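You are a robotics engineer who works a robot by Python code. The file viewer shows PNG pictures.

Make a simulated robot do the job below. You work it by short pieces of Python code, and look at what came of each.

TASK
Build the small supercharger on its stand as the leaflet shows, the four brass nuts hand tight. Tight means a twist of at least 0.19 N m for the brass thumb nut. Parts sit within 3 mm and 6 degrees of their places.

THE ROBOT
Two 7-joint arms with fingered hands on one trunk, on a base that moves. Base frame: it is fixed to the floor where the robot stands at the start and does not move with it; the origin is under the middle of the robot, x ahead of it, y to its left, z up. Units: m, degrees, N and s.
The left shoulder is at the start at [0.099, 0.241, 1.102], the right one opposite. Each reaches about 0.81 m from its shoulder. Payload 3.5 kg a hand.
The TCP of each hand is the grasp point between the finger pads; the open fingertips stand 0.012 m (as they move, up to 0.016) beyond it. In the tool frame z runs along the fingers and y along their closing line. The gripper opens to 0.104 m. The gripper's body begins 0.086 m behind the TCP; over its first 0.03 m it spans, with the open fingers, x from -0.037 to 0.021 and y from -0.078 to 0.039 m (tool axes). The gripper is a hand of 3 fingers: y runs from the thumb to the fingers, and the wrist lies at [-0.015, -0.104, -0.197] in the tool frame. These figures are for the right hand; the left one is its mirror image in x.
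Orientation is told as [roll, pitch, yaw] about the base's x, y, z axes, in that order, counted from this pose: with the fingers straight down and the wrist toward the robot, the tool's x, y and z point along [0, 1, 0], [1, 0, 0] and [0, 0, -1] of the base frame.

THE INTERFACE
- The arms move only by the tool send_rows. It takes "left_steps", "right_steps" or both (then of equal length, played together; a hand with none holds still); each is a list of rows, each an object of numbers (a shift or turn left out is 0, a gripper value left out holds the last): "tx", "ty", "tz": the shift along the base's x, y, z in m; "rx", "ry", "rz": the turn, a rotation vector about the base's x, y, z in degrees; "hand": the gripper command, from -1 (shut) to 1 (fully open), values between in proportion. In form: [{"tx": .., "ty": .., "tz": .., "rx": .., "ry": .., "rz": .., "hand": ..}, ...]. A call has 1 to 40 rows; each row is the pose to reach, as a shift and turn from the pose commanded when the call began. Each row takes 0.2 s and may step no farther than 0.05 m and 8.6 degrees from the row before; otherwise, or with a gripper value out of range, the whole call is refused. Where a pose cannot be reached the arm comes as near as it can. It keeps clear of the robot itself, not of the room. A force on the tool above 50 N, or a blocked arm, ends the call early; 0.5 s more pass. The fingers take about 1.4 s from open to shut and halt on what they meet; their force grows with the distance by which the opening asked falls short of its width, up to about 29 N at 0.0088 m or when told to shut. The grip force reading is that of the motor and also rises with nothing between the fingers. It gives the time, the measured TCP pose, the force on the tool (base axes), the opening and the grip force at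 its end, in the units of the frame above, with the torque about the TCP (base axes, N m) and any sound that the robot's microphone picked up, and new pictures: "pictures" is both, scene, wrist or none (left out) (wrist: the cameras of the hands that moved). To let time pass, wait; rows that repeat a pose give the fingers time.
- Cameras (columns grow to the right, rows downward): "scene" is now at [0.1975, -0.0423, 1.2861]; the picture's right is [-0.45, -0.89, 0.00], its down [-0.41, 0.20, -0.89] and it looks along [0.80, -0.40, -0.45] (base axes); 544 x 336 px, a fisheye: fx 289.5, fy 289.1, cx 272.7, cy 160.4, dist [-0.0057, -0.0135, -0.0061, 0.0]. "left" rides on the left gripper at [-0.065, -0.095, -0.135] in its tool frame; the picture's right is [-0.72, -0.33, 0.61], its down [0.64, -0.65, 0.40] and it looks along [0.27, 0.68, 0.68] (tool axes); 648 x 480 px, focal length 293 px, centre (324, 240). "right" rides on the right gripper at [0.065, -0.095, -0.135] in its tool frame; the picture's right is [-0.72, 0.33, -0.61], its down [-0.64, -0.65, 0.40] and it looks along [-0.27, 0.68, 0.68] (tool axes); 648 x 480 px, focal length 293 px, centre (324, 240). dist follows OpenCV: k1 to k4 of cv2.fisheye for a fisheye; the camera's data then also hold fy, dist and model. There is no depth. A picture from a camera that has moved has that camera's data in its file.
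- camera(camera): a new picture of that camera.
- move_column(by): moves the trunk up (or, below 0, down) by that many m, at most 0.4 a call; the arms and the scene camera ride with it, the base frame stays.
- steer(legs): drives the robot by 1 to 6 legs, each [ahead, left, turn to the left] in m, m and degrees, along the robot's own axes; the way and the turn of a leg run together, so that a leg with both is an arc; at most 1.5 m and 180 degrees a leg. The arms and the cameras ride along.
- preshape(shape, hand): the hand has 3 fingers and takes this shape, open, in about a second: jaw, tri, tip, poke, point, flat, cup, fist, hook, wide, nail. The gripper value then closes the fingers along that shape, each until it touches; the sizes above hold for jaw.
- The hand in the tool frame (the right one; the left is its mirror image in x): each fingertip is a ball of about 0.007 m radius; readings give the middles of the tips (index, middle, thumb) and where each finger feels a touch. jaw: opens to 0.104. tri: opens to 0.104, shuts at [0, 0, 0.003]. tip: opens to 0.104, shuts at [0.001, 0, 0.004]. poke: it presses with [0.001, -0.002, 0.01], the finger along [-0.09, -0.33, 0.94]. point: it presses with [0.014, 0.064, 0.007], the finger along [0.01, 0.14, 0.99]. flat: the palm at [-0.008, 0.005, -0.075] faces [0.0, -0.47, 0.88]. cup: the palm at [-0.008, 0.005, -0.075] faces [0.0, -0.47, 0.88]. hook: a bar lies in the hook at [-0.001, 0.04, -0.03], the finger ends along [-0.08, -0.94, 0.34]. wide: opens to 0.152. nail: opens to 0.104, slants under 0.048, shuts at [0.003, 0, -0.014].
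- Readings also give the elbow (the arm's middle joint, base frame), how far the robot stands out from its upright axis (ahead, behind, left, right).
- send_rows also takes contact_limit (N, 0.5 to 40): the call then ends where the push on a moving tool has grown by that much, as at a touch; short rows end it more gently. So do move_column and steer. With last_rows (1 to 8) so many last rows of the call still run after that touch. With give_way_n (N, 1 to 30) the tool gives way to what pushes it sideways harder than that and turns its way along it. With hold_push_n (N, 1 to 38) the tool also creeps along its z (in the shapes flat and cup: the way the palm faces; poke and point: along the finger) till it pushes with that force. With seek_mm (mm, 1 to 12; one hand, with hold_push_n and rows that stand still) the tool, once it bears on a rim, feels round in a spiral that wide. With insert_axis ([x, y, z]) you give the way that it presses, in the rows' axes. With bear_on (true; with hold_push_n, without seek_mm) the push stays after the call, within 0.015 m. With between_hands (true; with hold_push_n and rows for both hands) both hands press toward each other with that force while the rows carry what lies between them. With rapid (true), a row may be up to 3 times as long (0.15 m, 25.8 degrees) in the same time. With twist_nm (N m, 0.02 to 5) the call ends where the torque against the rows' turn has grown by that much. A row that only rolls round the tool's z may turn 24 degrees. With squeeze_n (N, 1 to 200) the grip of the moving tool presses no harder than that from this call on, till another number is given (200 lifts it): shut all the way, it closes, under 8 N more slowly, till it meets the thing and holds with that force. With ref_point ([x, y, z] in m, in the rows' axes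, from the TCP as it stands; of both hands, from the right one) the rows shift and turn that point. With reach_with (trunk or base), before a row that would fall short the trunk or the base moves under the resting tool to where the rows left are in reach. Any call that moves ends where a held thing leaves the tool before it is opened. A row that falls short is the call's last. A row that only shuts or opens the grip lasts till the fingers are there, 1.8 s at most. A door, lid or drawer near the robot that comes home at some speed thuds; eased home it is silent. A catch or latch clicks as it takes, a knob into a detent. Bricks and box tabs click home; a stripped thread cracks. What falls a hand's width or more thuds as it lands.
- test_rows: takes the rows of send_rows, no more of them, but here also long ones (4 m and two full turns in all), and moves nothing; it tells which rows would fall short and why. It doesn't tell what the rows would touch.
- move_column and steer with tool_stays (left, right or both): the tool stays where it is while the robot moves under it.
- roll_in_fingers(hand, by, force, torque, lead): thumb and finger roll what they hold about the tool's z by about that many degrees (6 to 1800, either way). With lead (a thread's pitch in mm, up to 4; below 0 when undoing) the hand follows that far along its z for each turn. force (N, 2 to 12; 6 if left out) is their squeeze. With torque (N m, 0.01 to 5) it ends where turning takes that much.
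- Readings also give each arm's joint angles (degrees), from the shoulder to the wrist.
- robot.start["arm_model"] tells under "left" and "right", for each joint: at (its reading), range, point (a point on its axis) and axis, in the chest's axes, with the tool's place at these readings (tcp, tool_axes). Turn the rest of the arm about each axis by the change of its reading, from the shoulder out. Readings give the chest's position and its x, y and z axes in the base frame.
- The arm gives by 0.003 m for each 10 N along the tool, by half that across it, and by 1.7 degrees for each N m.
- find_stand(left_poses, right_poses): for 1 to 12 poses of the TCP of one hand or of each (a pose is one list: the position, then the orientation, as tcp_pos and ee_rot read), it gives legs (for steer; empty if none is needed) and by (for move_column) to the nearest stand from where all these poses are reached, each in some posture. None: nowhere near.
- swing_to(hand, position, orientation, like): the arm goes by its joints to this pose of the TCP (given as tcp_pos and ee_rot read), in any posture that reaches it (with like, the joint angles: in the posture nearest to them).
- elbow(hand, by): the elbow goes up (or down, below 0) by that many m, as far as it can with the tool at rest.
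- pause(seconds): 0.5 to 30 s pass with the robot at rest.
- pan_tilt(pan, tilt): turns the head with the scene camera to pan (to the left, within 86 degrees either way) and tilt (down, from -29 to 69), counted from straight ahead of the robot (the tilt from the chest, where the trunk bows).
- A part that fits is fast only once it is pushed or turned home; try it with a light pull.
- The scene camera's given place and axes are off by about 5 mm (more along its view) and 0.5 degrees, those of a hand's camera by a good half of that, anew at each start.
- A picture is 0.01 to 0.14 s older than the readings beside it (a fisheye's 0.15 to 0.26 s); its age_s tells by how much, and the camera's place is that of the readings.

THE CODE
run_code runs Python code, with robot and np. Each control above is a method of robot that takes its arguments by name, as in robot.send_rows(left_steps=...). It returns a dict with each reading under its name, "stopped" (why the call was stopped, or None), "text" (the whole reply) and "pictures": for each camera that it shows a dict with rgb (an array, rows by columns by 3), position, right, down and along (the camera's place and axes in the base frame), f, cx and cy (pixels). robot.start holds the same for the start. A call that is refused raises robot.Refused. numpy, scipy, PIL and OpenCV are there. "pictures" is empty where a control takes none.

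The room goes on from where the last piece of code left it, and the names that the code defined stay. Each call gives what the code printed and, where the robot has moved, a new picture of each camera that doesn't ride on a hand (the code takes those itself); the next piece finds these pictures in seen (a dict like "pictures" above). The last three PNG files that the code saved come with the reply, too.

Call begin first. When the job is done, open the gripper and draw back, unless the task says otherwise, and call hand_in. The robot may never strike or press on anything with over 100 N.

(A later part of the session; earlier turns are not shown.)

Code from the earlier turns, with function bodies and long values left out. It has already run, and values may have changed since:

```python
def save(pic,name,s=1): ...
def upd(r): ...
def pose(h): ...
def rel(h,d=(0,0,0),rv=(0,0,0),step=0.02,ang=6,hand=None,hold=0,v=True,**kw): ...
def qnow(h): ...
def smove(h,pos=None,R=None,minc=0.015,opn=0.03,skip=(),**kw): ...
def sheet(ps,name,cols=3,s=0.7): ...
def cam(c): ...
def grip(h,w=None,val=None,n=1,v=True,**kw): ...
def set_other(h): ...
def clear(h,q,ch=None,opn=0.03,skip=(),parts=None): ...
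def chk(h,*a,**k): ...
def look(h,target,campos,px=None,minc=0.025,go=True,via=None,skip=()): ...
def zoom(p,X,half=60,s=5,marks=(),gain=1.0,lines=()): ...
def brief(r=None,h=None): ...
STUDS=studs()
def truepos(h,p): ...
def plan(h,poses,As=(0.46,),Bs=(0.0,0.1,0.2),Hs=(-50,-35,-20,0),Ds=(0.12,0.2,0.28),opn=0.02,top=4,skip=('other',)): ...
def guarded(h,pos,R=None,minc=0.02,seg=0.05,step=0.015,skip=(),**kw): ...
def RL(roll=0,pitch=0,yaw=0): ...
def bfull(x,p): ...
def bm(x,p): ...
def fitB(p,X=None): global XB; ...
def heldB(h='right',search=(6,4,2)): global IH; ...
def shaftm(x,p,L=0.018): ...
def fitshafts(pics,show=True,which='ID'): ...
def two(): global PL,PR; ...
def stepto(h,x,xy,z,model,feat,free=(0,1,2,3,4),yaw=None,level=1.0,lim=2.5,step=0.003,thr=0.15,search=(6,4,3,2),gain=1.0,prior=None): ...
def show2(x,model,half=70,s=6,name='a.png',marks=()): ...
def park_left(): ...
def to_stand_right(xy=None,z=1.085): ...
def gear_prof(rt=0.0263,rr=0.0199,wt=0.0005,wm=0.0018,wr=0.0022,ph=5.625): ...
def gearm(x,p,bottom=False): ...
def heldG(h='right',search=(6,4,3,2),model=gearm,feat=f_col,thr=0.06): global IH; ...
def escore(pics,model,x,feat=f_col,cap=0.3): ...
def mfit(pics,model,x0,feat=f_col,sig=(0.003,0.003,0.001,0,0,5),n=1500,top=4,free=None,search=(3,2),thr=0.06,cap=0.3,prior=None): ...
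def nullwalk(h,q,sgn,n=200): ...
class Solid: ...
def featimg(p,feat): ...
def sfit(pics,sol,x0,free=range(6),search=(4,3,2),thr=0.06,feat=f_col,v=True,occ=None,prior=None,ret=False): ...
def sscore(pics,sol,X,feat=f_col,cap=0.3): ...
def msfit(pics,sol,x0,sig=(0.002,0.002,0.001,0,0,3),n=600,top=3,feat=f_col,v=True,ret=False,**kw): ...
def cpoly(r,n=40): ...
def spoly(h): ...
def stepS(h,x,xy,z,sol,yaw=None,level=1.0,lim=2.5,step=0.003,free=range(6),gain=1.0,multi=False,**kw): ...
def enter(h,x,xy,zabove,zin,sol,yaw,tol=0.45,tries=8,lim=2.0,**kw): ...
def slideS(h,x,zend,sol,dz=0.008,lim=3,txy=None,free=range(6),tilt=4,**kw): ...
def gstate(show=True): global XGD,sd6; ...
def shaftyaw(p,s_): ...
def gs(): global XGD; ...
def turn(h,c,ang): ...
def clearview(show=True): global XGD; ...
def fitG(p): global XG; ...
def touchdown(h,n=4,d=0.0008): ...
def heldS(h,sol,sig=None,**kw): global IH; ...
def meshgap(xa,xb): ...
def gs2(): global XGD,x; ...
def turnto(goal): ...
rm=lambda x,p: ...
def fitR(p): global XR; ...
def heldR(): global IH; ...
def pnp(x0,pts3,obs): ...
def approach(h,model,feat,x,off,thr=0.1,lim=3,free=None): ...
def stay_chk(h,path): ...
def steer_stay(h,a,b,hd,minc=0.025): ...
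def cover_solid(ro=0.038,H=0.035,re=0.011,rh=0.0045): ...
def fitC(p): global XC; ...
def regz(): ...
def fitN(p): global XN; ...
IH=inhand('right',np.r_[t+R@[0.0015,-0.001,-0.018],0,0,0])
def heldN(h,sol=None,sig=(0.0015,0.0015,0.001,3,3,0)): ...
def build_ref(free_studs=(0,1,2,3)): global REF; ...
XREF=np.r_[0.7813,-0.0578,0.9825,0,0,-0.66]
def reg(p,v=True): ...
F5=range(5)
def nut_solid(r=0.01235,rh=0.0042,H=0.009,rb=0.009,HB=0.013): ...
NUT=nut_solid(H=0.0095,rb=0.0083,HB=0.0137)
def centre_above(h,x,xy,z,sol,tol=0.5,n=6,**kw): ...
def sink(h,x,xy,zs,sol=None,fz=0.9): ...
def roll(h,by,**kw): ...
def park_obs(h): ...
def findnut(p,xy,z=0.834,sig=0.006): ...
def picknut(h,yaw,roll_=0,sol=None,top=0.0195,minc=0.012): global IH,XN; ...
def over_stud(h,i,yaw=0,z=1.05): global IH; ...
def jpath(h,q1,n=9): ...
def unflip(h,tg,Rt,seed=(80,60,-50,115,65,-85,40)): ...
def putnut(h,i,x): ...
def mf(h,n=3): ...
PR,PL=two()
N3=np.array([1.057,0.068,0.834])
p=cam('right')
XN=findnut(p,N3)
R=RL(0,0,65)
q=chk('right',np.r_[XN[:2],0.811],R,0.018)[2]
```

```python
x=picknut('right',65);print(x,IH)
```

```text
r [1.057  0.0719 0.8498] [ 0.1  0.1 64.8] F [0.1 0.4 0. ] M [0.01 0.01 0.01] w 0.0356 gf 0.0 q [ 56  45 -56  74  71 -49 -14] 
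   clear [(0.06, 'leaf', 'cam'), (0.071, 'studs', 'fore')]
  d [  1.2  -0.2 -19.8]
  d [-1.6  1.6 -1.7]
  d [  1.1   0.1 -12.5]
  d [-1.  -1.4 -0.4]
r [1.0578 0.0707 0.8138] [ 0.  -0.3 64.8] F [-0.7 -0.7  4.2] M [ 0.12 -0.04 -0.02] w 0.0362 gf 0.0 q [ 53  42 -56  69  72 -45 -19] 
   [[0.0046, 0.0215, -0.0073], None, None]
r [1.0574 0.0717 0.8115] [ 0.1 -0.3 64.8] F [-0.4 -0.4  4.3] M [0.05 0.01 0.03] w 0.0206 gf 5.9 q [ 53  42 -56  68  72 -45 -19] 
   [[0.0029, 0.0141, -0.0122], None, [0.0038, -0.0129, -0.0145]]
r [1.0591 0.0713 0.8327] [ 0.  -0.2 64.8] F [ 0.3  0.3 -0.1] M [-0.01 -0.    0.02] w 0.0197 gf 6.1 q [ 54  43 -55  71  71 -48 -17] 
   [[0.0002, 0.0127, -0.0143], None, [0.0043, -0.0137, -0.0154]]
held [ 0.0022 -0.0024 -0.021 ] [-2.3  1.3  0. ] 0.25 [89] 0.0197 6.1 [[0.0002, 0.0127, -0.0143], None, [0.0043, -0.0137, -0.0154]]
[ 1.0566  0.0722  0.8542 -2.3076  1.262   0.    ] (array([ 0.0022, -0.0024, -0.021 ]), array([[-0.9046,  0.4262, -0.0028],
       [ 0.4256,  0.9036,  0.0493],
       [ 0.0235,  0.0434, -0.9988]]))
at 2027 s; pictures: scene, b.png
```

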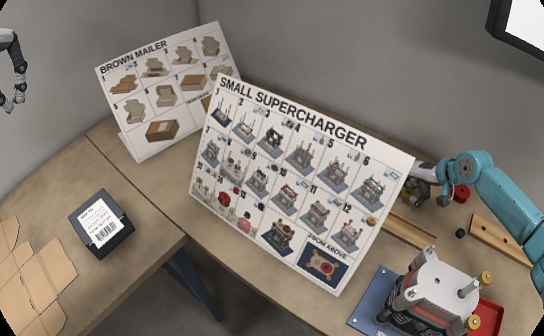

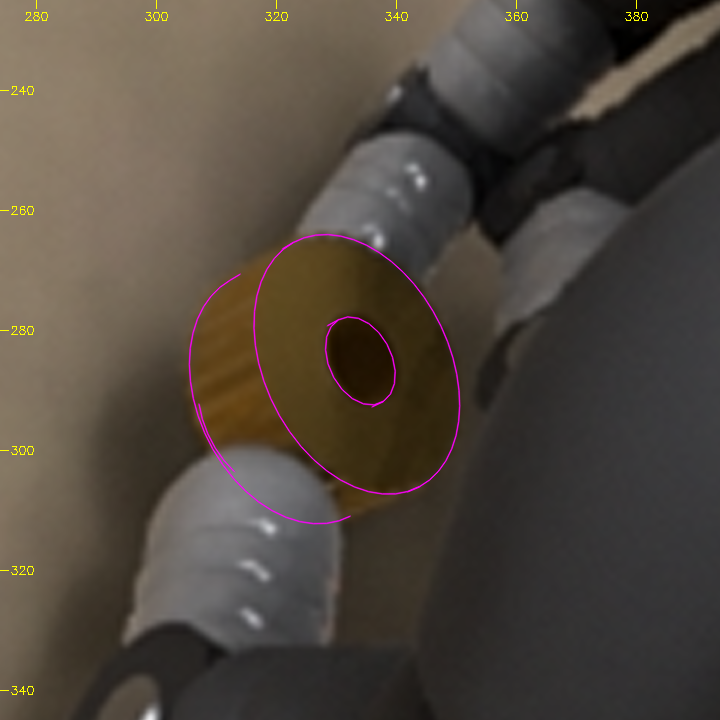

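```python
guarded('right',(1.04,0.03,0.95),RL(0,0,60),minc=0.03)
guarded('right',(0.97,-0.05,1.04),RL(0,0,45),minc=0.03)
steer_stay('right',0.30,0.02,32)
guarded('right',(0.89,-0.06,1.07),RL(0,0,20),minc=0.03)
steer_stay('right',0.28,0.03,0)
p,x=heldN('right');brief()
```

```text
r [1.0407 0.0299 0.95  ] [ 0.1  0.1 60.1] F [ 0.4 -0.5 -0.4] M [-0.02  0.03  0.  ] w 0.019 gf 6.0 q [ 58  58 -50  94  70 -60   0] 
   clear [(0.083, 'leaf', 'cam'), (0.085, 'monitor', 'fore')]
r [ 0.9715 -0.052   1.0409] [ 0.2 -0.1 45.1] F [-1.3  0.8  0. ] M [ 0.01  0.   -0.02] w 0.019 gf 6.1 q [ 55  82 -42 123  72 -65  28] 
   clear [(0.089, 'monitor', 'wrist'), (0.131, 'leaf', 'palm')]
((0.088, 'monitor', 'wrist', 'right'), np.float64(0.0), array([ 61.,  71., -41.,  96.,  76., -68.,   7.]))
None [ 0.3053  0.0187 31.8   ] [ 60.4  71.  -42.3  96.2  76.3 -67.3   6.6]
r [ 0.891  -0.0621  1.0692] [-0.   0.2 19.7] F [ 0.4  0.  -0.3] M [-0.02  0.04 -0.02] w 0.0188 gf 6.3 q [ 60  79 -41 124  62 -82  53] 
   clear [(0.086, 'studs', 'thumb'), (0.093, 'shaft', 'thumb')]
((0.084, 'studs', 'thumb', 'right'), np.float64(0.0001), array([ 80.,  22., -56.,  84.,  51., -83.,  30.]))
None [0.3043 0.0201 0.1   ] [ 79.   22.7 -56.5  90.5  50.  -86.   34.9]
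None [ 0.2814  0.0284 -0.1   ] [ 80.1  21.7 -56.   83.7  50.6 -83.2  30.2]
held [ 0.0016 -0.0016 -0.0208] [ -1.3   0.8 -45.1] 0.26 [94] 0.0188 6.2 [[0.002, 0.0122, -0.0132], None, [0.0027, -0.0129, -0.0147]]
l [0.6467 0.4047 1.2408] [ 0.1  0.2 -9.9] F [ 0.1 -0.4 -0.5] M [-0.04  0.06  0.  ] w 0.0049 gf 0.1 q [  89   83  -33  120   97 -100   27] 
r [ 0.8917 -0.0616  1.0682] [-0.1  0.2 19.7] F [ 0.7 -0.1  0. ] M [-0.02 -0.02  0.  ] w 0.0188 gf 6.2 q [ 80  22 -56  84  51 -83  30]
at 2045 s; pictures: scene
```

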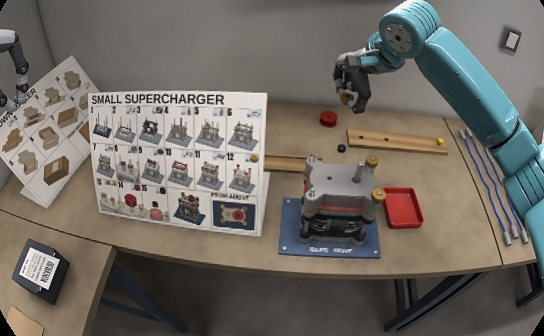

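```python
x=over_stud('right',1,yaw=15,z=1.05)
for cp in [(0.66,0.11,1.04),(0.64,0.10,1.08),(0.62,0.06,1.03),(0.66,0.13,1.12),(0.62,0.12,1.04)]:
    print(cp);o=look('left',(0.82,0,1.0),cp,go=False)
```

```text
r [ 0.827  -0.0008  1.0293] [-0.1  0.4 15.1] F [ 1.3  0.8 -0.9] M [-0.02  0.02  0.  ] w 0.0188 gf 6.2 q [ 74  18 -61  98  41 -90  49] 
   clear [(0.015, 'studs', 'thumb'), (0.066, 'leaf', 'fing')]
held [ 0.0019 -0.0019 -0.0211] [ -1.1   1.4 -49.7] 0.23 [94] 0.0188 6.2 [[0.002, 0.0122, -0.0146], None, [0.003, -0.0124, -0.0146]]
(0.66, 0.11, 1.04)
no look pose 0
(0.64, 0.1, 1.08)
[0.7328 0.0572 0.9439] [-56.9777   8.4644  22.5544] (0.042, 'studs', 'thumb') [ 37.  39. -63. 127.   3. -60. 127.]
(0.62, 0.06, 1.03)
no look pose 4
(0.66, 0.13, 1.12)
[0.724  0.083  0.9694] [-51.0306  15.6371  14.814 ] (0.065, 'leaf', 'fing') [ 47.  47. -60. 129.  32. -59. 114.]
(0.62, 0.12, 1.04)
[0.7351 0.0647 0.9274] [-64.3432  -0.7354  19.4483] (0.038, 'leaf', 'fing') [ 26.  40. -59. 122. -15. -41. 130.]
at 2048 s; pictures: scene
```

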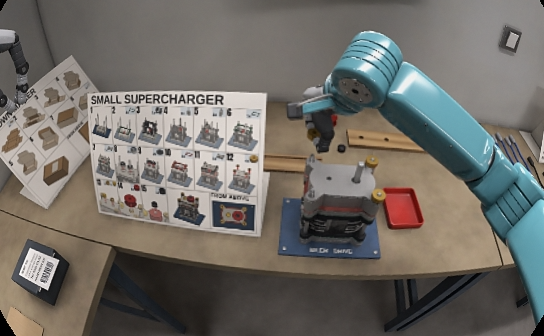

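```python
p=look('left',(0.82,0,1.0),(0.65,0.125,1.10))
t,R=pose('right');print(chk('right',t-[0,0,0.05],R,0.012,('studs',)))
x=sfit(two(),NUT,x,free=F5,v=True,search=(6,4,3,2))
sheet([zoom(p,STUDS[1]+[0,0.0,0.02],75,5,lines=NUT(x,p)+REF(XREF,p),gain=1.3) for p in (PR,PL)],'a.png',2,1)
```

```text
look [0.7305 0.0825 0.9594] [-52.   9.  15.] (0.053, 'leaf', 'fing') [ 41.5  45.5 -58.9 128.8  21.8 -56.5 112.4]
((0.056, 'shaft', 'wrist'), 0.0, array([ 69.,  19., -64.,  97.,  37., -85.,  50.]))
sfit [  0.825    0.0015   1.0523  -0.9685   0.9844 -49.7119] [94, 106] 0.36
at 2052 s; pictures: scene, a.png
```

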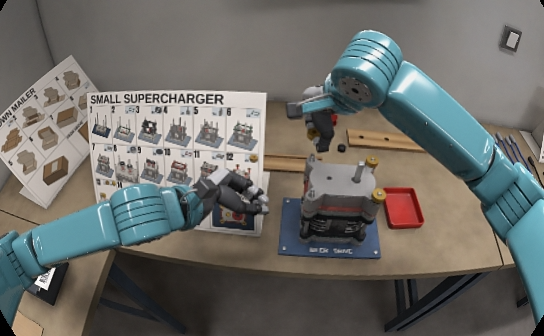

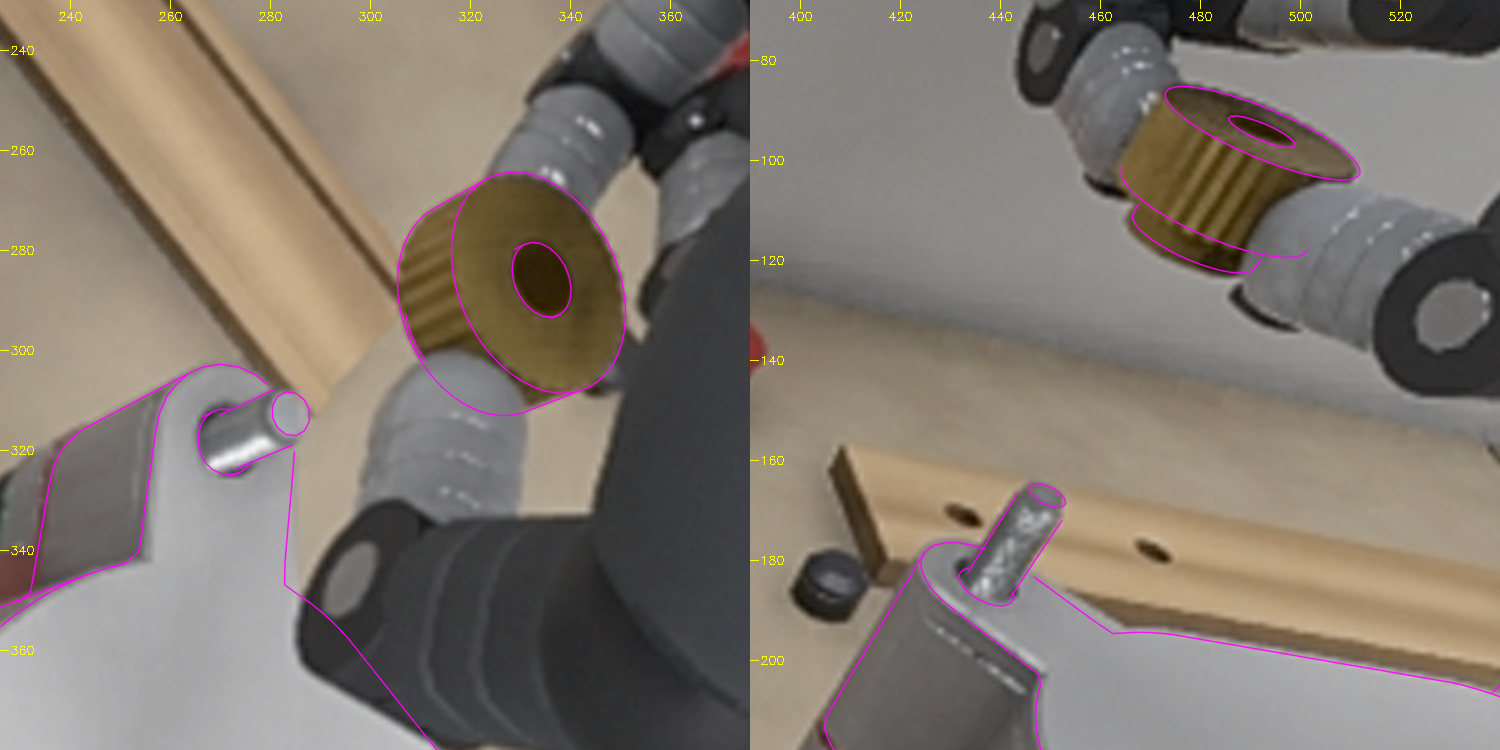

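```python
build_ref((0,))
x=putnut('right',1,x)
```

```text
((0.06, 'leaf', 'palm'), 0.0, array([ 69.,  19., -64.,  97.,  36., -85.,  50.]))
[-0.2 -1. ] 1.0209 [  0.1   0.4 -49.7] 0.29 [93, 109] F [ 0.7 -0.8 -1.3] 0.0188 5.9
[-0.  0.] 1.0171 [  0.3   0.7 -49.7] 0.33 [94, 105] F [-0.1  0.8 -0.6] 0.0188 5.5
[0.1 0.2] 1.0119 [  0.6   1.  -49.7] 0.34 [92, 103] F [-0.   0.4  0.4] 0.0188 6.0
[ 0.4 -0.3] 1.0083 [  0.6   1.3 -49.7] 0.36 [94, 101] F [-0.1  0.2 -0.7] 0.0188 5.9
[-0.6  0.6] 1.0043 [  0.3   1.3 -49.7] 0.37 [93, 104] F [-0.1 -1.4 -0.8] 0.0188 6.4
[-1.   0.3] 1.0033 [  0.5   1.5 -49.7] 0.37 [94, 102] F [-0.3  0.1  0.3] 0.0188 5.5
    [ 0.   0.5 -0.2] [ 0.8248 -0.0035  0.9817]
r [ 0.8248 -0.0034  0.9813] [-0.2 -0.6 15.1] F [ 0.3 -0.9  0.5] M [-0.01  0.01  0.  ] w 0.0188 gf 5.7 q [ 69  19 -64  99  36 -85  51] STOP stopped in row 3 (right hand): the force on the tool changed by as much as was asked; the commanded pose now lies on the row's line, as far along as the tool got
   > right_touch: [[0.0019, 0.0108, -0.014], -, [0.0035, -0.0122, -0.0152]] | right joints allow a turn about the tool's z of: [110.0, -110.0] | stops so far: 1 | stopped in row 3 (right hand): the force on the tool changed by as much as was asked; the commanded pose now lies on the row's line, as far along as the tool got
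[-1.1  0.5] 1.0033 [  2.2   1.2 -53.2] 0.36 [87, 109] F [ 0.3 -0.9  0.5] 0.0188 5.7
    [-0.1 -0.   0.4] [ 0.8248 -0.0034  0.9813]
at 2061 s; pictures: scene, a.png
```

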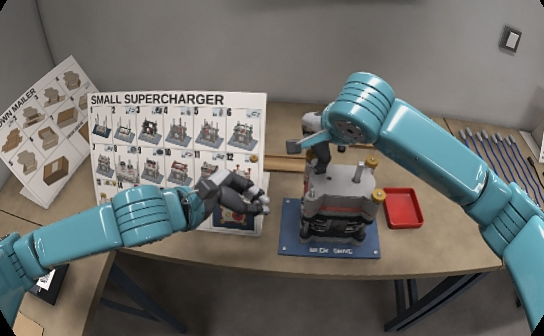

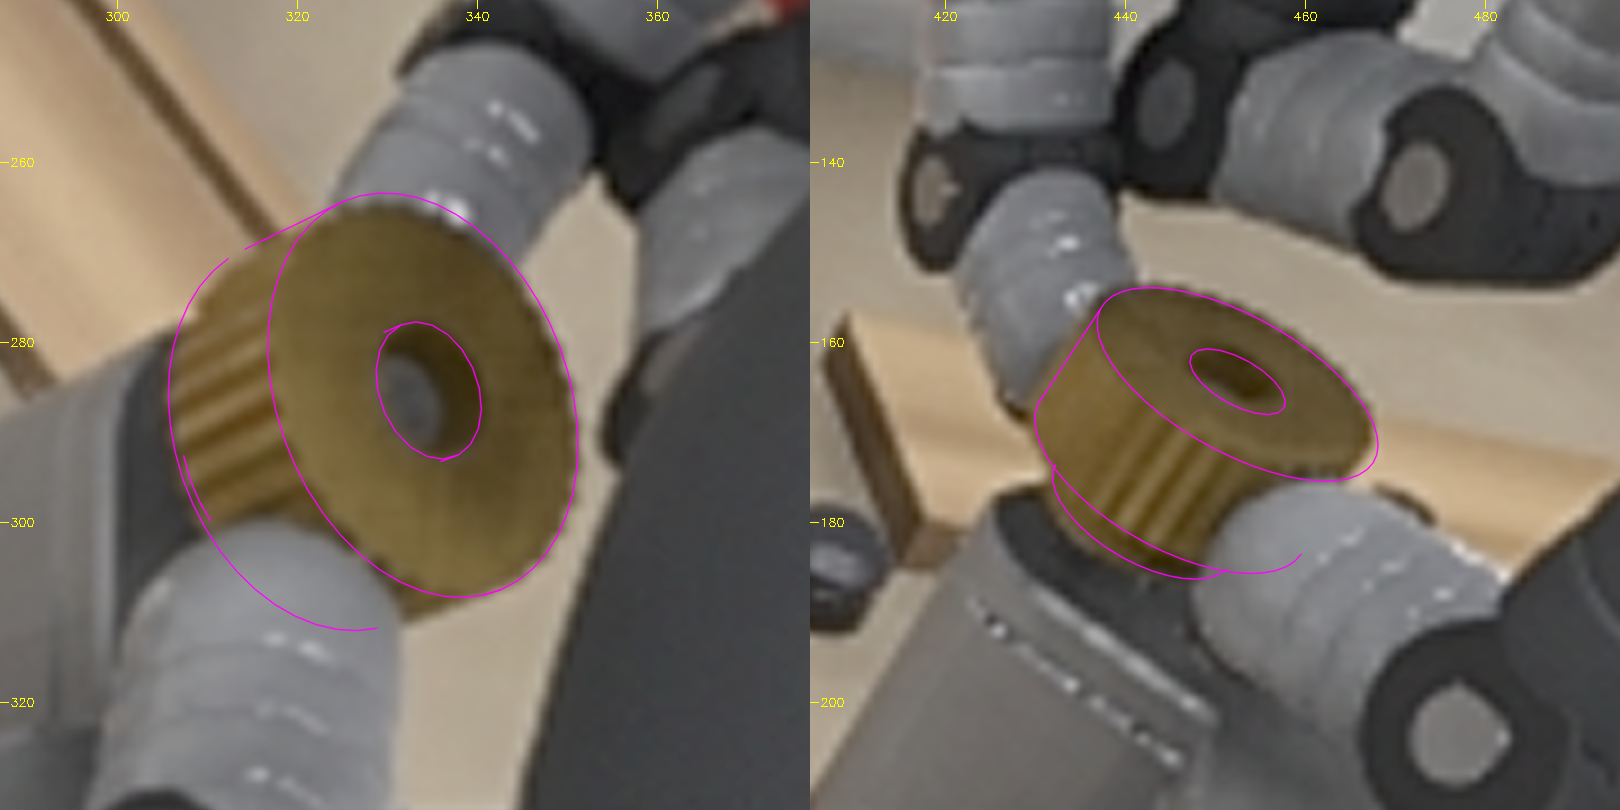

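```python
r=roll('right',360,lead=1.25)
PR,PL=two();x=msfit([PR,PL],NUT,x-[0,0,0.002,0,0,0],sig=(0.001,0.001,0.002,1,1,0),free=F5,v=False);print(x,STUDS[1])
sheet([zoom(p,STUDS[1]+[0,0.0,0.0],55,7,lines=NUT(x,p),gain=1.4) for p in (PR,PL)],'a.png',2,1)
```

```text
r [ 0.8245 -0.0025  0.9784] [-0.2 -0.6 15.1] F [-0.9 -0.5  0.1] M [-0.01  0.02 -0.02] w 0.0266 gf 0.0 q [ 69  20 -64  99  36 -85  51] 
   > stops so far: 1 | fingers rolled: 359.0 | strokes: 12
[  0.8234   0.       1.0011   1.1993   2.8214 -53.1817] [ 0.8236 -0.0002  1.    ]
at 2086 s; pictures: scene, a.png
```

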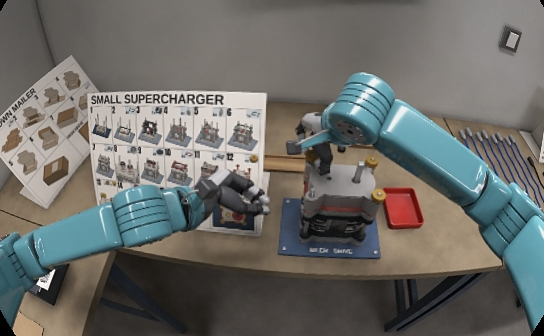

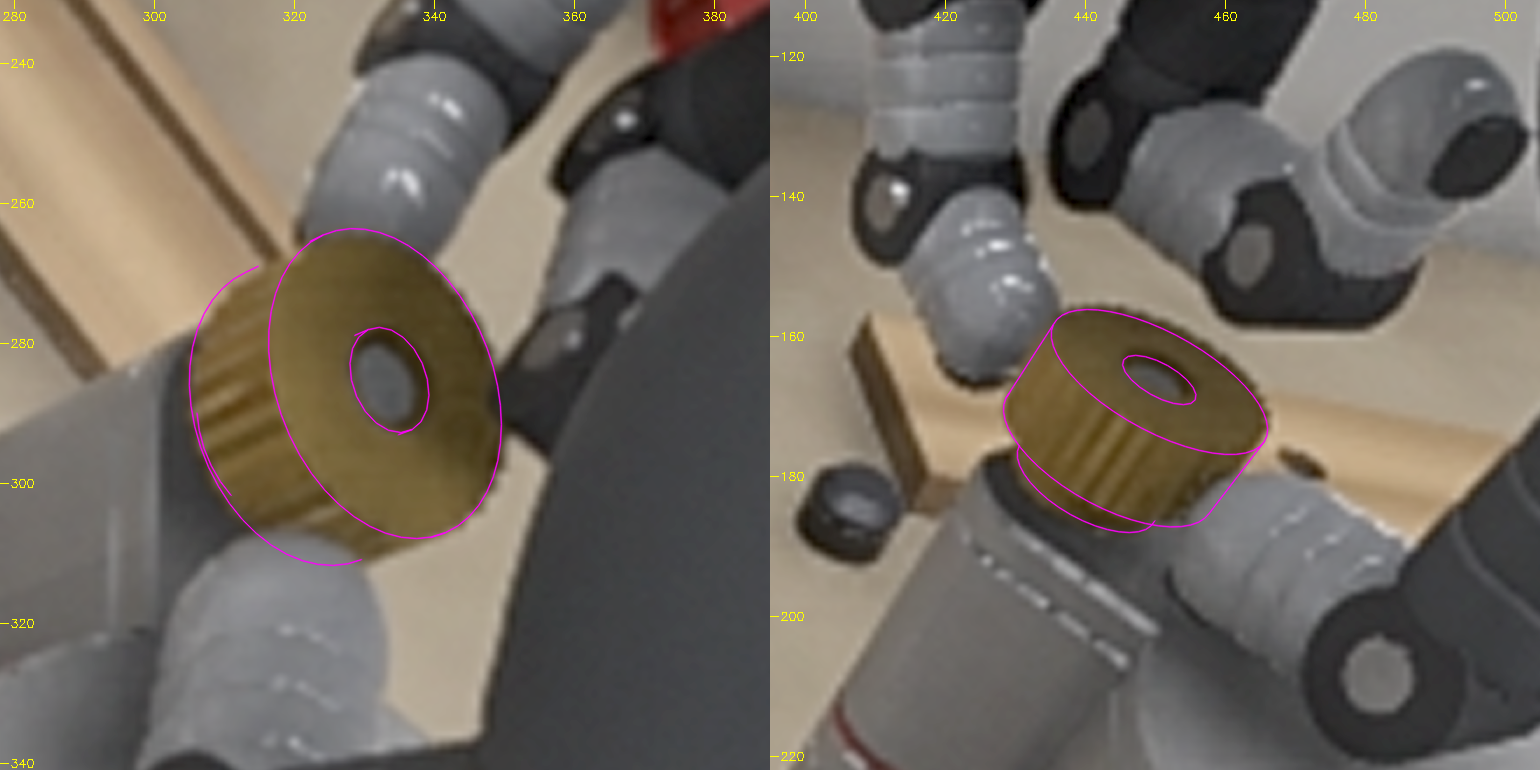

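```python
print(truepos('right',PR))
r=rel('right',(0.0,0,0.0018),v=False)
r=roll('right',720,lead=1.25)
PR,PL=two();x=msfit([PR,PL],NUT,np.r_[STUDS[1][:2],0.998,0,0,0],sig=(0.001,0.001,0.002,1,1,0),free=F5,v=False);print(x,STUDS[1],truepos('right',PR))
sheet([zoom(p,STUDS[1]+[0,0.0,0.0],55,7,lines=NUT(x,p),gain=1.4) for p in (PR,PL)],'a.png',2,1)
```

```text
[ 0.8265 -0.0015  0.9793]
r [ 0.8257 -0.0036  0.9787] [-0.2 -0.6 15.1] F [ 0.3 -0.9 -0.5] M [-0.03 -0.03 -0.04] w 0.0243 gf 0.0 q [ 69  20 -64  98  36 -85  51] 
   > right_mean force: [-0.46, -0.03, 0.66] | stops so far: 1 | fingers rolled: 720.0 | strokes: 22
[ 0.8233 -0.0001  0.9981  1.2668  0.6914  0.    ] [ 0.8236 -0.0002  1.    ] [ 0.8274 -0.0024  0.9785]
at 2132 s; pictures: scene, a.png
```

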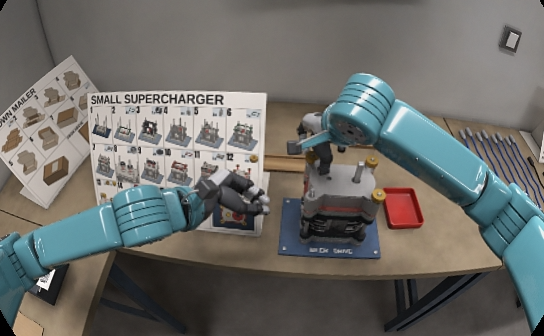

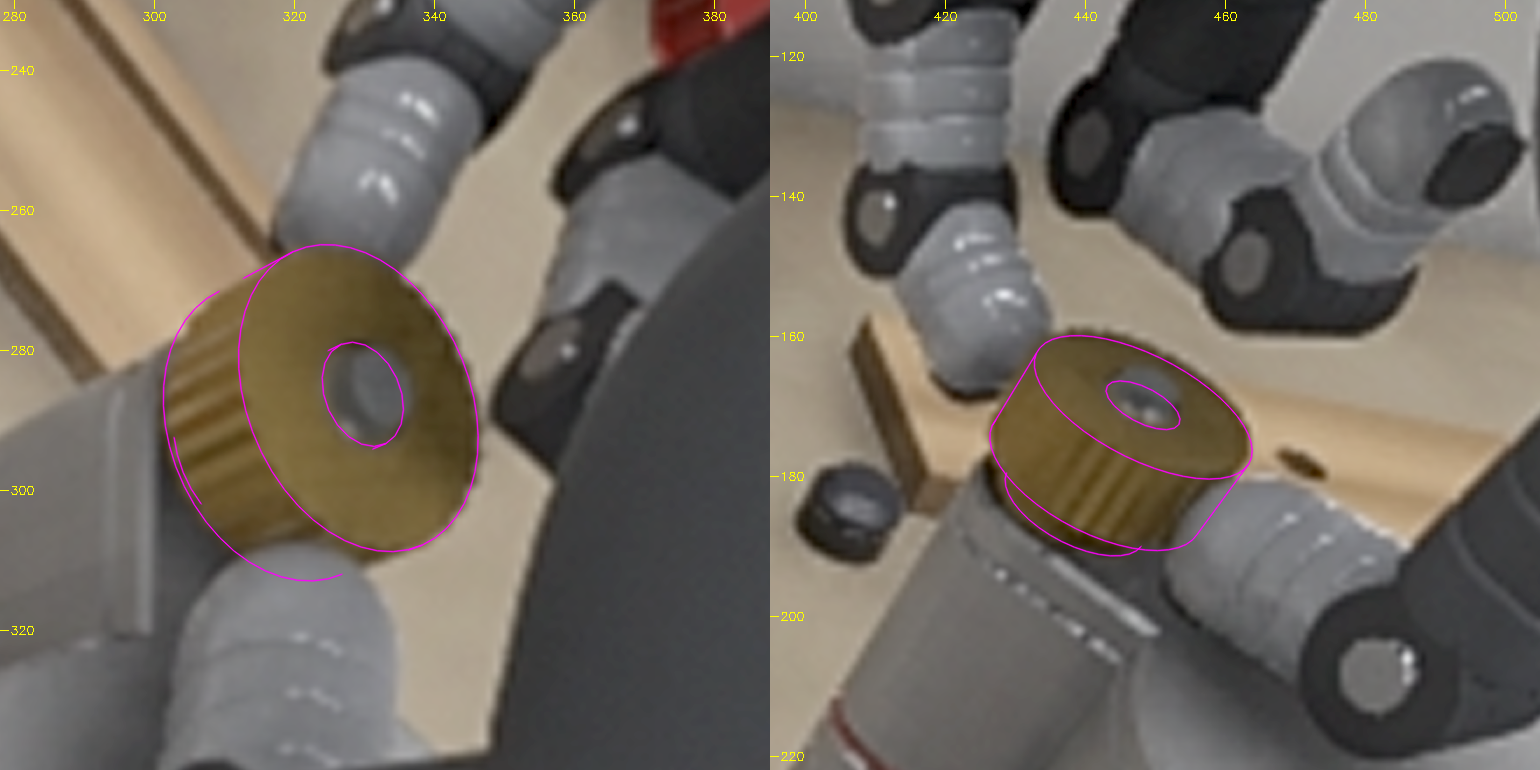

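```python
r=roll('right',400,lead=1.25)
PR,PL=two();x=msfit([PR,PL],NUT,np.r_[STUDS[1][:2],0.997,0,0,0],sig=(0.001,0.001,0.002,1,1,0),free=F5,v=False);print(x,STUDS[1],truepos('right',PR))
sheet([zoom(p,STUDS[1]+[0,0.0,0.0],55,7,lines=NUT(x,p),gain=1.4) for p in (PR,PL)],'a.png',2,1)
```

```text
Traceback (most recent call last):
  File "code264", line 1, in <module>
    r=roll('right',400,lead=1.25)
  File "code226", line 2, in roll
    r=upd(robot.roll_in_fingers(hand=h,by=by,**kw));brief(r,h);extra(r,h);return r
          ~~~~~~~~~~~~~~~~~~~~~^^^^^^^^^^^^^^^^^^^
Refused: the controller broke the call off; the robot may have moved
at 2160 s; pictures: scene
```

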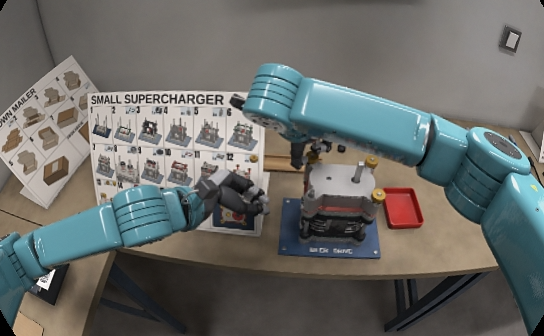

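```python
r=upd(robot.pause(seconds=0.5));print(r['text']);brief()
pr=cam('right');pl=cam('left');ps=cam('scene')
sheet([pr['rgb'],pl['rgb']],'a.png',2,1.2) if False else None
from PIL import Image
Image.fromarray(np.hstack([pr['rgb'],pl['rgb']])).resize((1944,720)).save('a.png')
Image.fromarray(ps['rgb']).resize((1632,1008),Image.LANCZOS).save('b.png')
set_other('right');print(clear('right',qnow('right'),opn=0.015))
```

```text
time: 2160.0
left_tcp_pos: [0.7221, -0.1383, 0.9596]
left_ee_rot: [-51.8, 8.8, -2.6]
left_wrist_force: [-0.1, 0.0, -0.2]
left_mean force: [-0.12, 0.22, -0.09]
left_moment: [-0.02, -0.02, 0.0]
left_width: 0.0049
left_finger_force: 0.1
left_shape: jaw
left_fingertips: [[-0.0064, 0.0096, 0.0037], [0.0106, 0.009, 0.004], [0.0001, -0.0099, 0.003]]
left_joint angles: [41.3, 45.5, -58.9, 128.6, 21.7, -56.3, 112.4]
left_elbow: [0.5977, 0.3042, 1.0464]
right_tcp_pos: [0.7878, -0.2449, 0.9803]
right_ee_rot: [0.8, -0.9, -72.2]
right_wrist_force: [1.1, 0.7, -1.1]
right_mean force: [0.79, 1.02, -0.49]
right_moment: [-0.04, -0.01, -0.04]
right_width: 0.0192
right_finger_force: 0.0
right_shape: nail
right_fingertips: [[0.0019, 0.0172, -0.0127], [-0.0085, -0.0024, -0.0577], [0.0012, -0.0181, -0.0149]]
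right_touch: [[-0.0001, 0.0121, -0.0131], -, [-0.0013, -0.0122, -0.0148]]
right_joint angles: [83.4, -0.8, -81.2, 72.5, 41.5, -114.7, 118.1]
right_elbow: [0.5534, -0.3589, 1.1637]
trunk travel left (down, up): [-0.321, 0.433]
robot x, y, heading: [0.277, -0.0565, -17.4]
stands out: [0.585, 0.24, 0.511, 0.294]
chest position: [0.315, -0.0675, 1.227]
chest axes: [[0.9494, -0.2938, -0.1113], [0.2957, 0.9553, 0.0001], [0.1063, -0.033, 0.9938]]
head pan, tilt: [5.1, 45.0]
stops so far: 1
l [0.7306 0.0827 0.9596] [-51.8   8.8  14.7] F [-0.1 -0.  -0.2] M [-0.01 -0.03  0.  ] w 0.0049 gf 0.1 q [ 41  46 -59 129  22 -56 112] 
r [0.825  0.0005 0.9803] [  0.8  -0.9 -54.9] F [ 0.8  1.  -1.1] M [-0.04 -0.02 -0.04] w 0.0192 gf 0.0 q [  83   -1  -81   72   42 -115  118] 
[(0.005, 'studs', 'thumb'), (0.051, 'leaf', 'cam'), (0.065, 'other', 'fore'), (0.065, 'shaft', 'palm'), (0.144, 'chest', 'fore'), (0.219, 'monitor', 'fore'), (0.222, 'table', 'palm'), (0.406, 'wall', 'palm'), (0.463, 'box', 'cam'), (0.611, 'mailer', 'cam'), (0.879, 'lwall', 'cam')]
at 2160 s; pictures: scene, a.png, b.png
```

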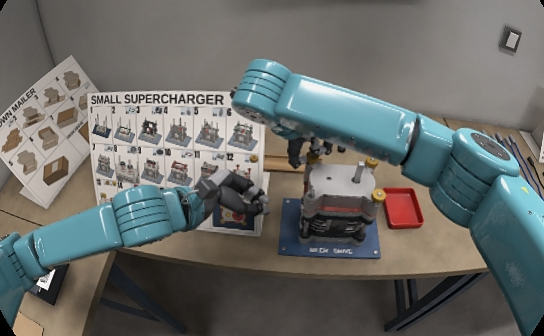

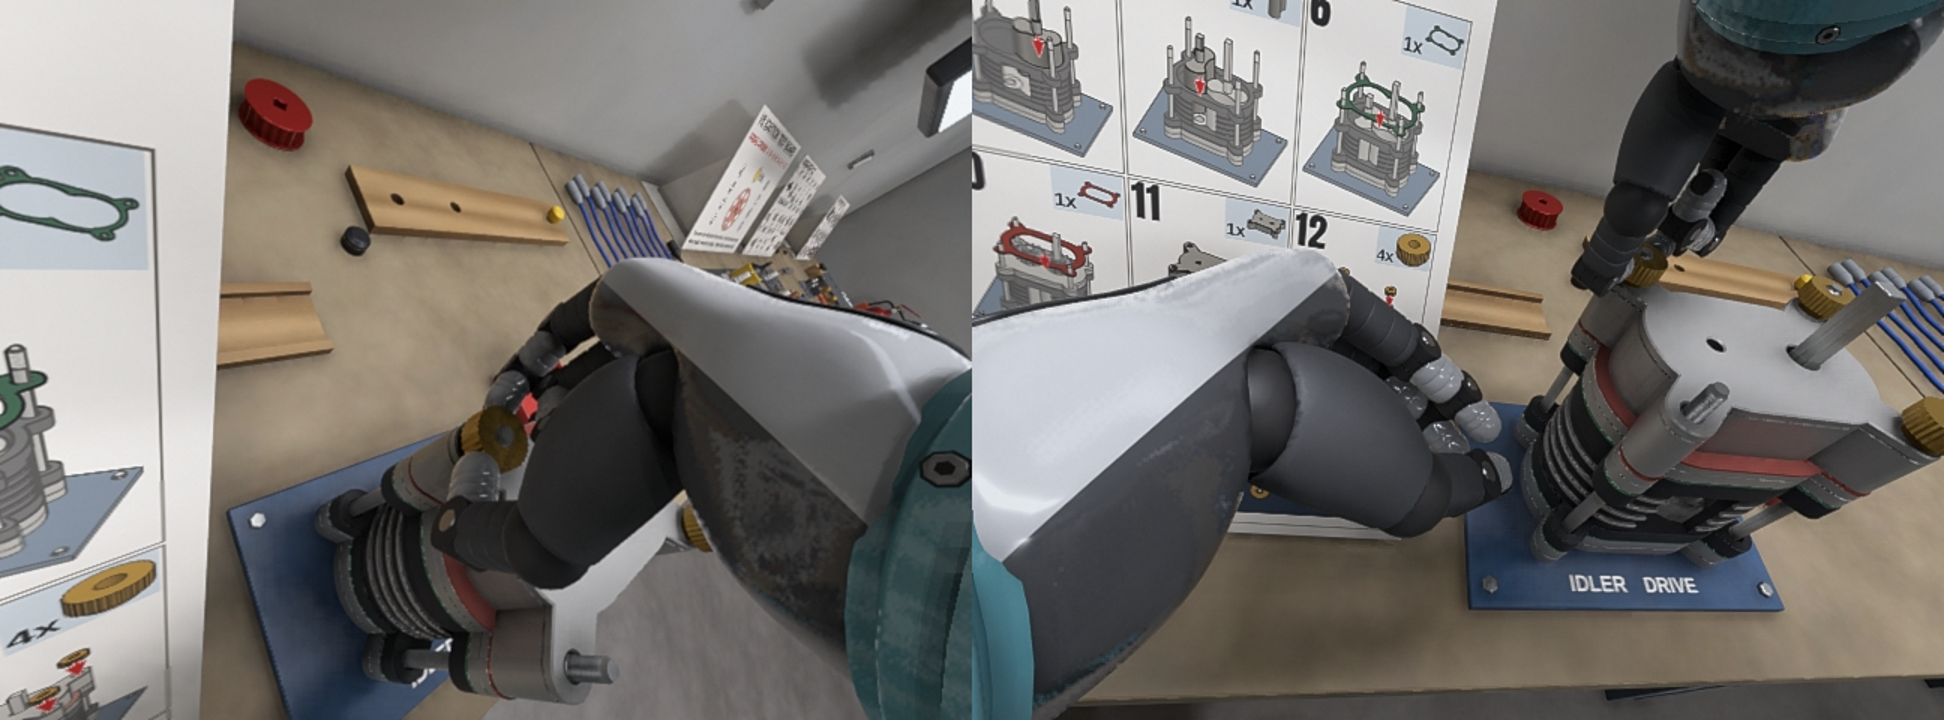

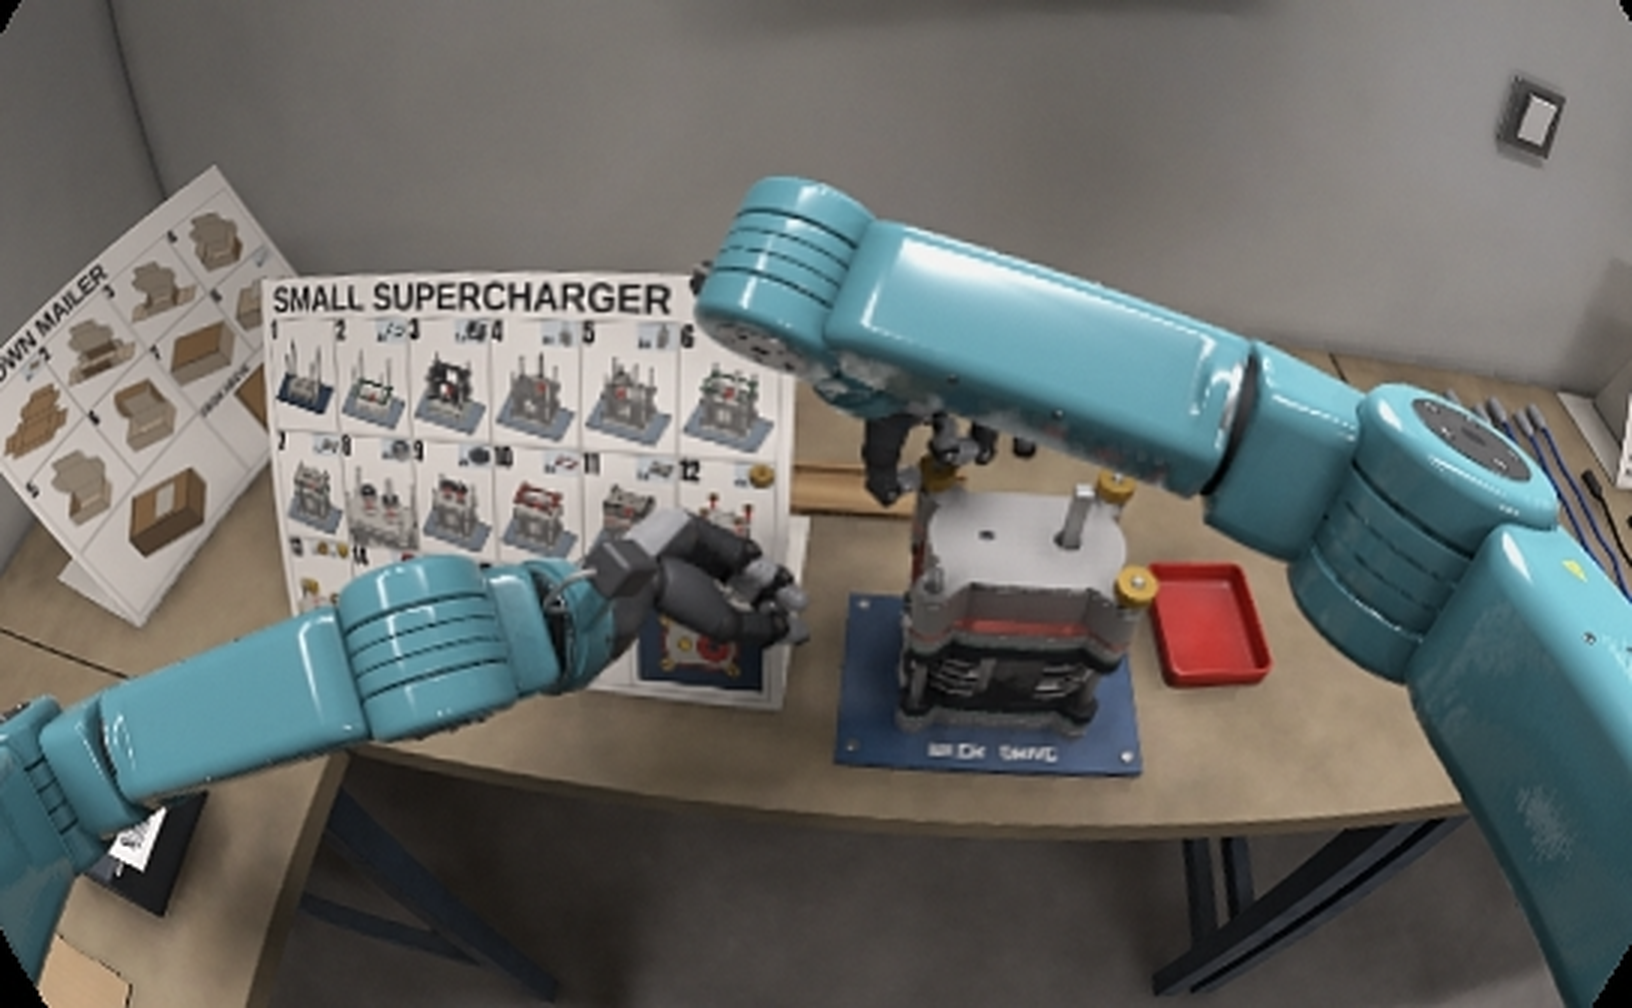

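```python
grip('right',0.036)
r=rel('right',(0,0,0.035),step=0.006,contact_limit=4)
print(chk('right',pose('right')[0]+[0,-0.01,0.02],RL(0,0,10),0.018))
```

```text
w 0.0375 gf 0.1 tips [[0.002, 0.0267, -0.0142], [-0.0082, -0.0041, -0.0477], [0.0007, -0.027, -0.0152]] {}
r [0.8234 0.001  1.014 ] [  0.8  -0.9 -54.9] F [ 0.3  0.2 -0.1] M [-0.   -0.03  0.  ] w 0.0368 gf 0.1 q [  93    0  -88   74   55 -113  122] 
   > right joints allow a turn about the tool's z of: [40.0, -180.0] | stops so far: 1
((0.012, 'studs', 'thumb'), 0.0, array([ 97.,  24., -89., 100.,  56., -77.,  70.]))
at 2163 s; pictures: scene
```

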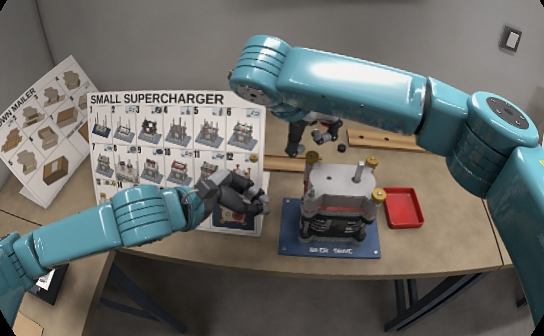

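```python
r=rel('right',(0,0,0.02),step=0.008,contact_limit=4)
smove('right',pose('right')[0]+[0,-0.02,0.01],RL(0,0,10),opn=0.018,minc=0.008)
PR,PL=two();ims=[]
for i in (1,2,3):
    xi,med,nn=msfit([PR,PL],NUT,np.r_[STUDS[i][:2],0.997,0,0,0],sig=(0.001,0.001,0.002,1,1,0),free=F5,v=False,ret=True);print(i,xi,med,nn)
    ims+=[zoom(p,STUDS[i],35,7,lines=NUT(xi,p),gain=1.4) for p in (PR,PL)]
sheet(ims[0::2]+ims[1::2],'a.png',3,1)
```

```text
r [0.8243 0.001  1.0344] [  0.8  -0.9 -54.9] F [-0.6 -0.9  0.3] M [-0.03 -0.02 -0.02] w 0.0368 gf 0.0 q [  99    0  -92   74   62 -111  123] 
   > right joints allow a turn about the tool's z of: [40.0, -180.0] | stops so far: 1
r [ 0.8256 -0.0198  1.0455] [ 0.  -0.2 10.2] F [-0.2  0.4  0.4] M [ 0.    0.   -0.01] w 0.0368 gf 0.1 q [103  26 -94 101  60 -73  71] 
   > right joints allow a turn about the tool's z of: [110.0, -120.0] | stops so far: 1
1 [ 0.8232  0.      0.9981  0.5014 -0.2899  0.    ] 0.2641761135057239 [113, 121]
2 [ 0.8228 -0.117   0.9974  0.2188  0.0974  0.    ] 0.2386101830228422 [104, 115]
3 [ 0.7315 -0.1008  1.0046  1.518   1.51    0.    ] 0.15690939374432175 [0, 58]
at 2167 s; pictures: scene, a.png
```

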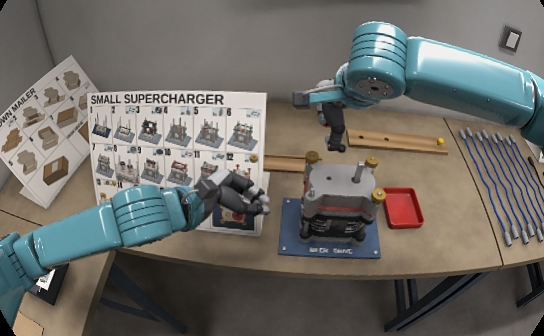

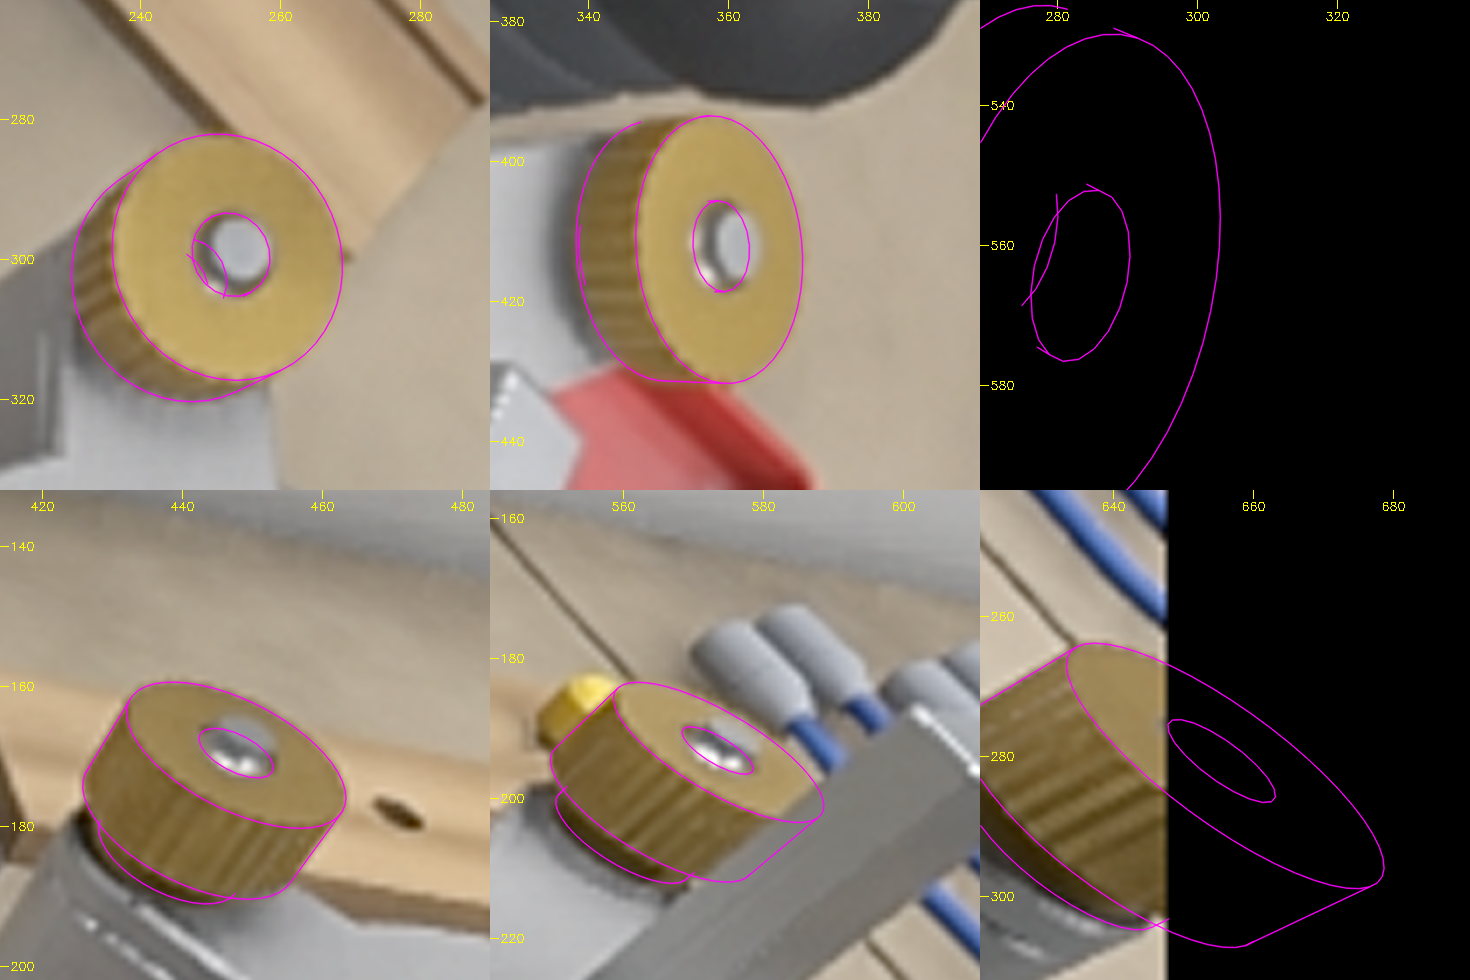

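```python
N4=np.array([1.149,0.5945,0.834])
for yaw in (-20,-40,-60,-80):
    R=RL(0,0,yaw);print(yaw)
    o=plan('left',[(np.r_[N4[:2],0.811],R),(np.r_[N4[:2],0.9],R)],As=(0.455,),Bs=(0.2,),Hs=(-50,-35,-20,-5),Ds=(0.12,0.2),top=3)
```

```text
-20
(27.0, (0.455, 0.2, -50, 0.12), (0.017, 'mailer', 'thumb'), 32) [[29, 92, -115, 51, 63, 38, 69], [30, 108, -103, 65, 44, 34, 79]]
(27.0, (0.455, 0.2, -20, 0.12), (0.017, 'mailer', 'thumb'), 40) [[52, 61, -61, 42, 109, -36, -39], [61, 72, -65, 58, 101, -42, -24]]
(np.float64(18.5), (0.455, 0.2, -35, 0.12), (0.017, 'mailer', 'thumb'), 3) [[25, 85, -65, 53, 161, -23, -64], [25, 99, -62, 67, 153, -25, -51]]
-40
(np.float64(12.8), (0.455, 0.2, -35, 0.12), (0.009, 'mailer', 'thumb'), 8) [[25, 72, -41, 29, 142, -52, -82], [12, 91, -42, 50, 156, -47, -76]]
-60
-80
at 2167 s; pictures: none, as the robot has not moved
```

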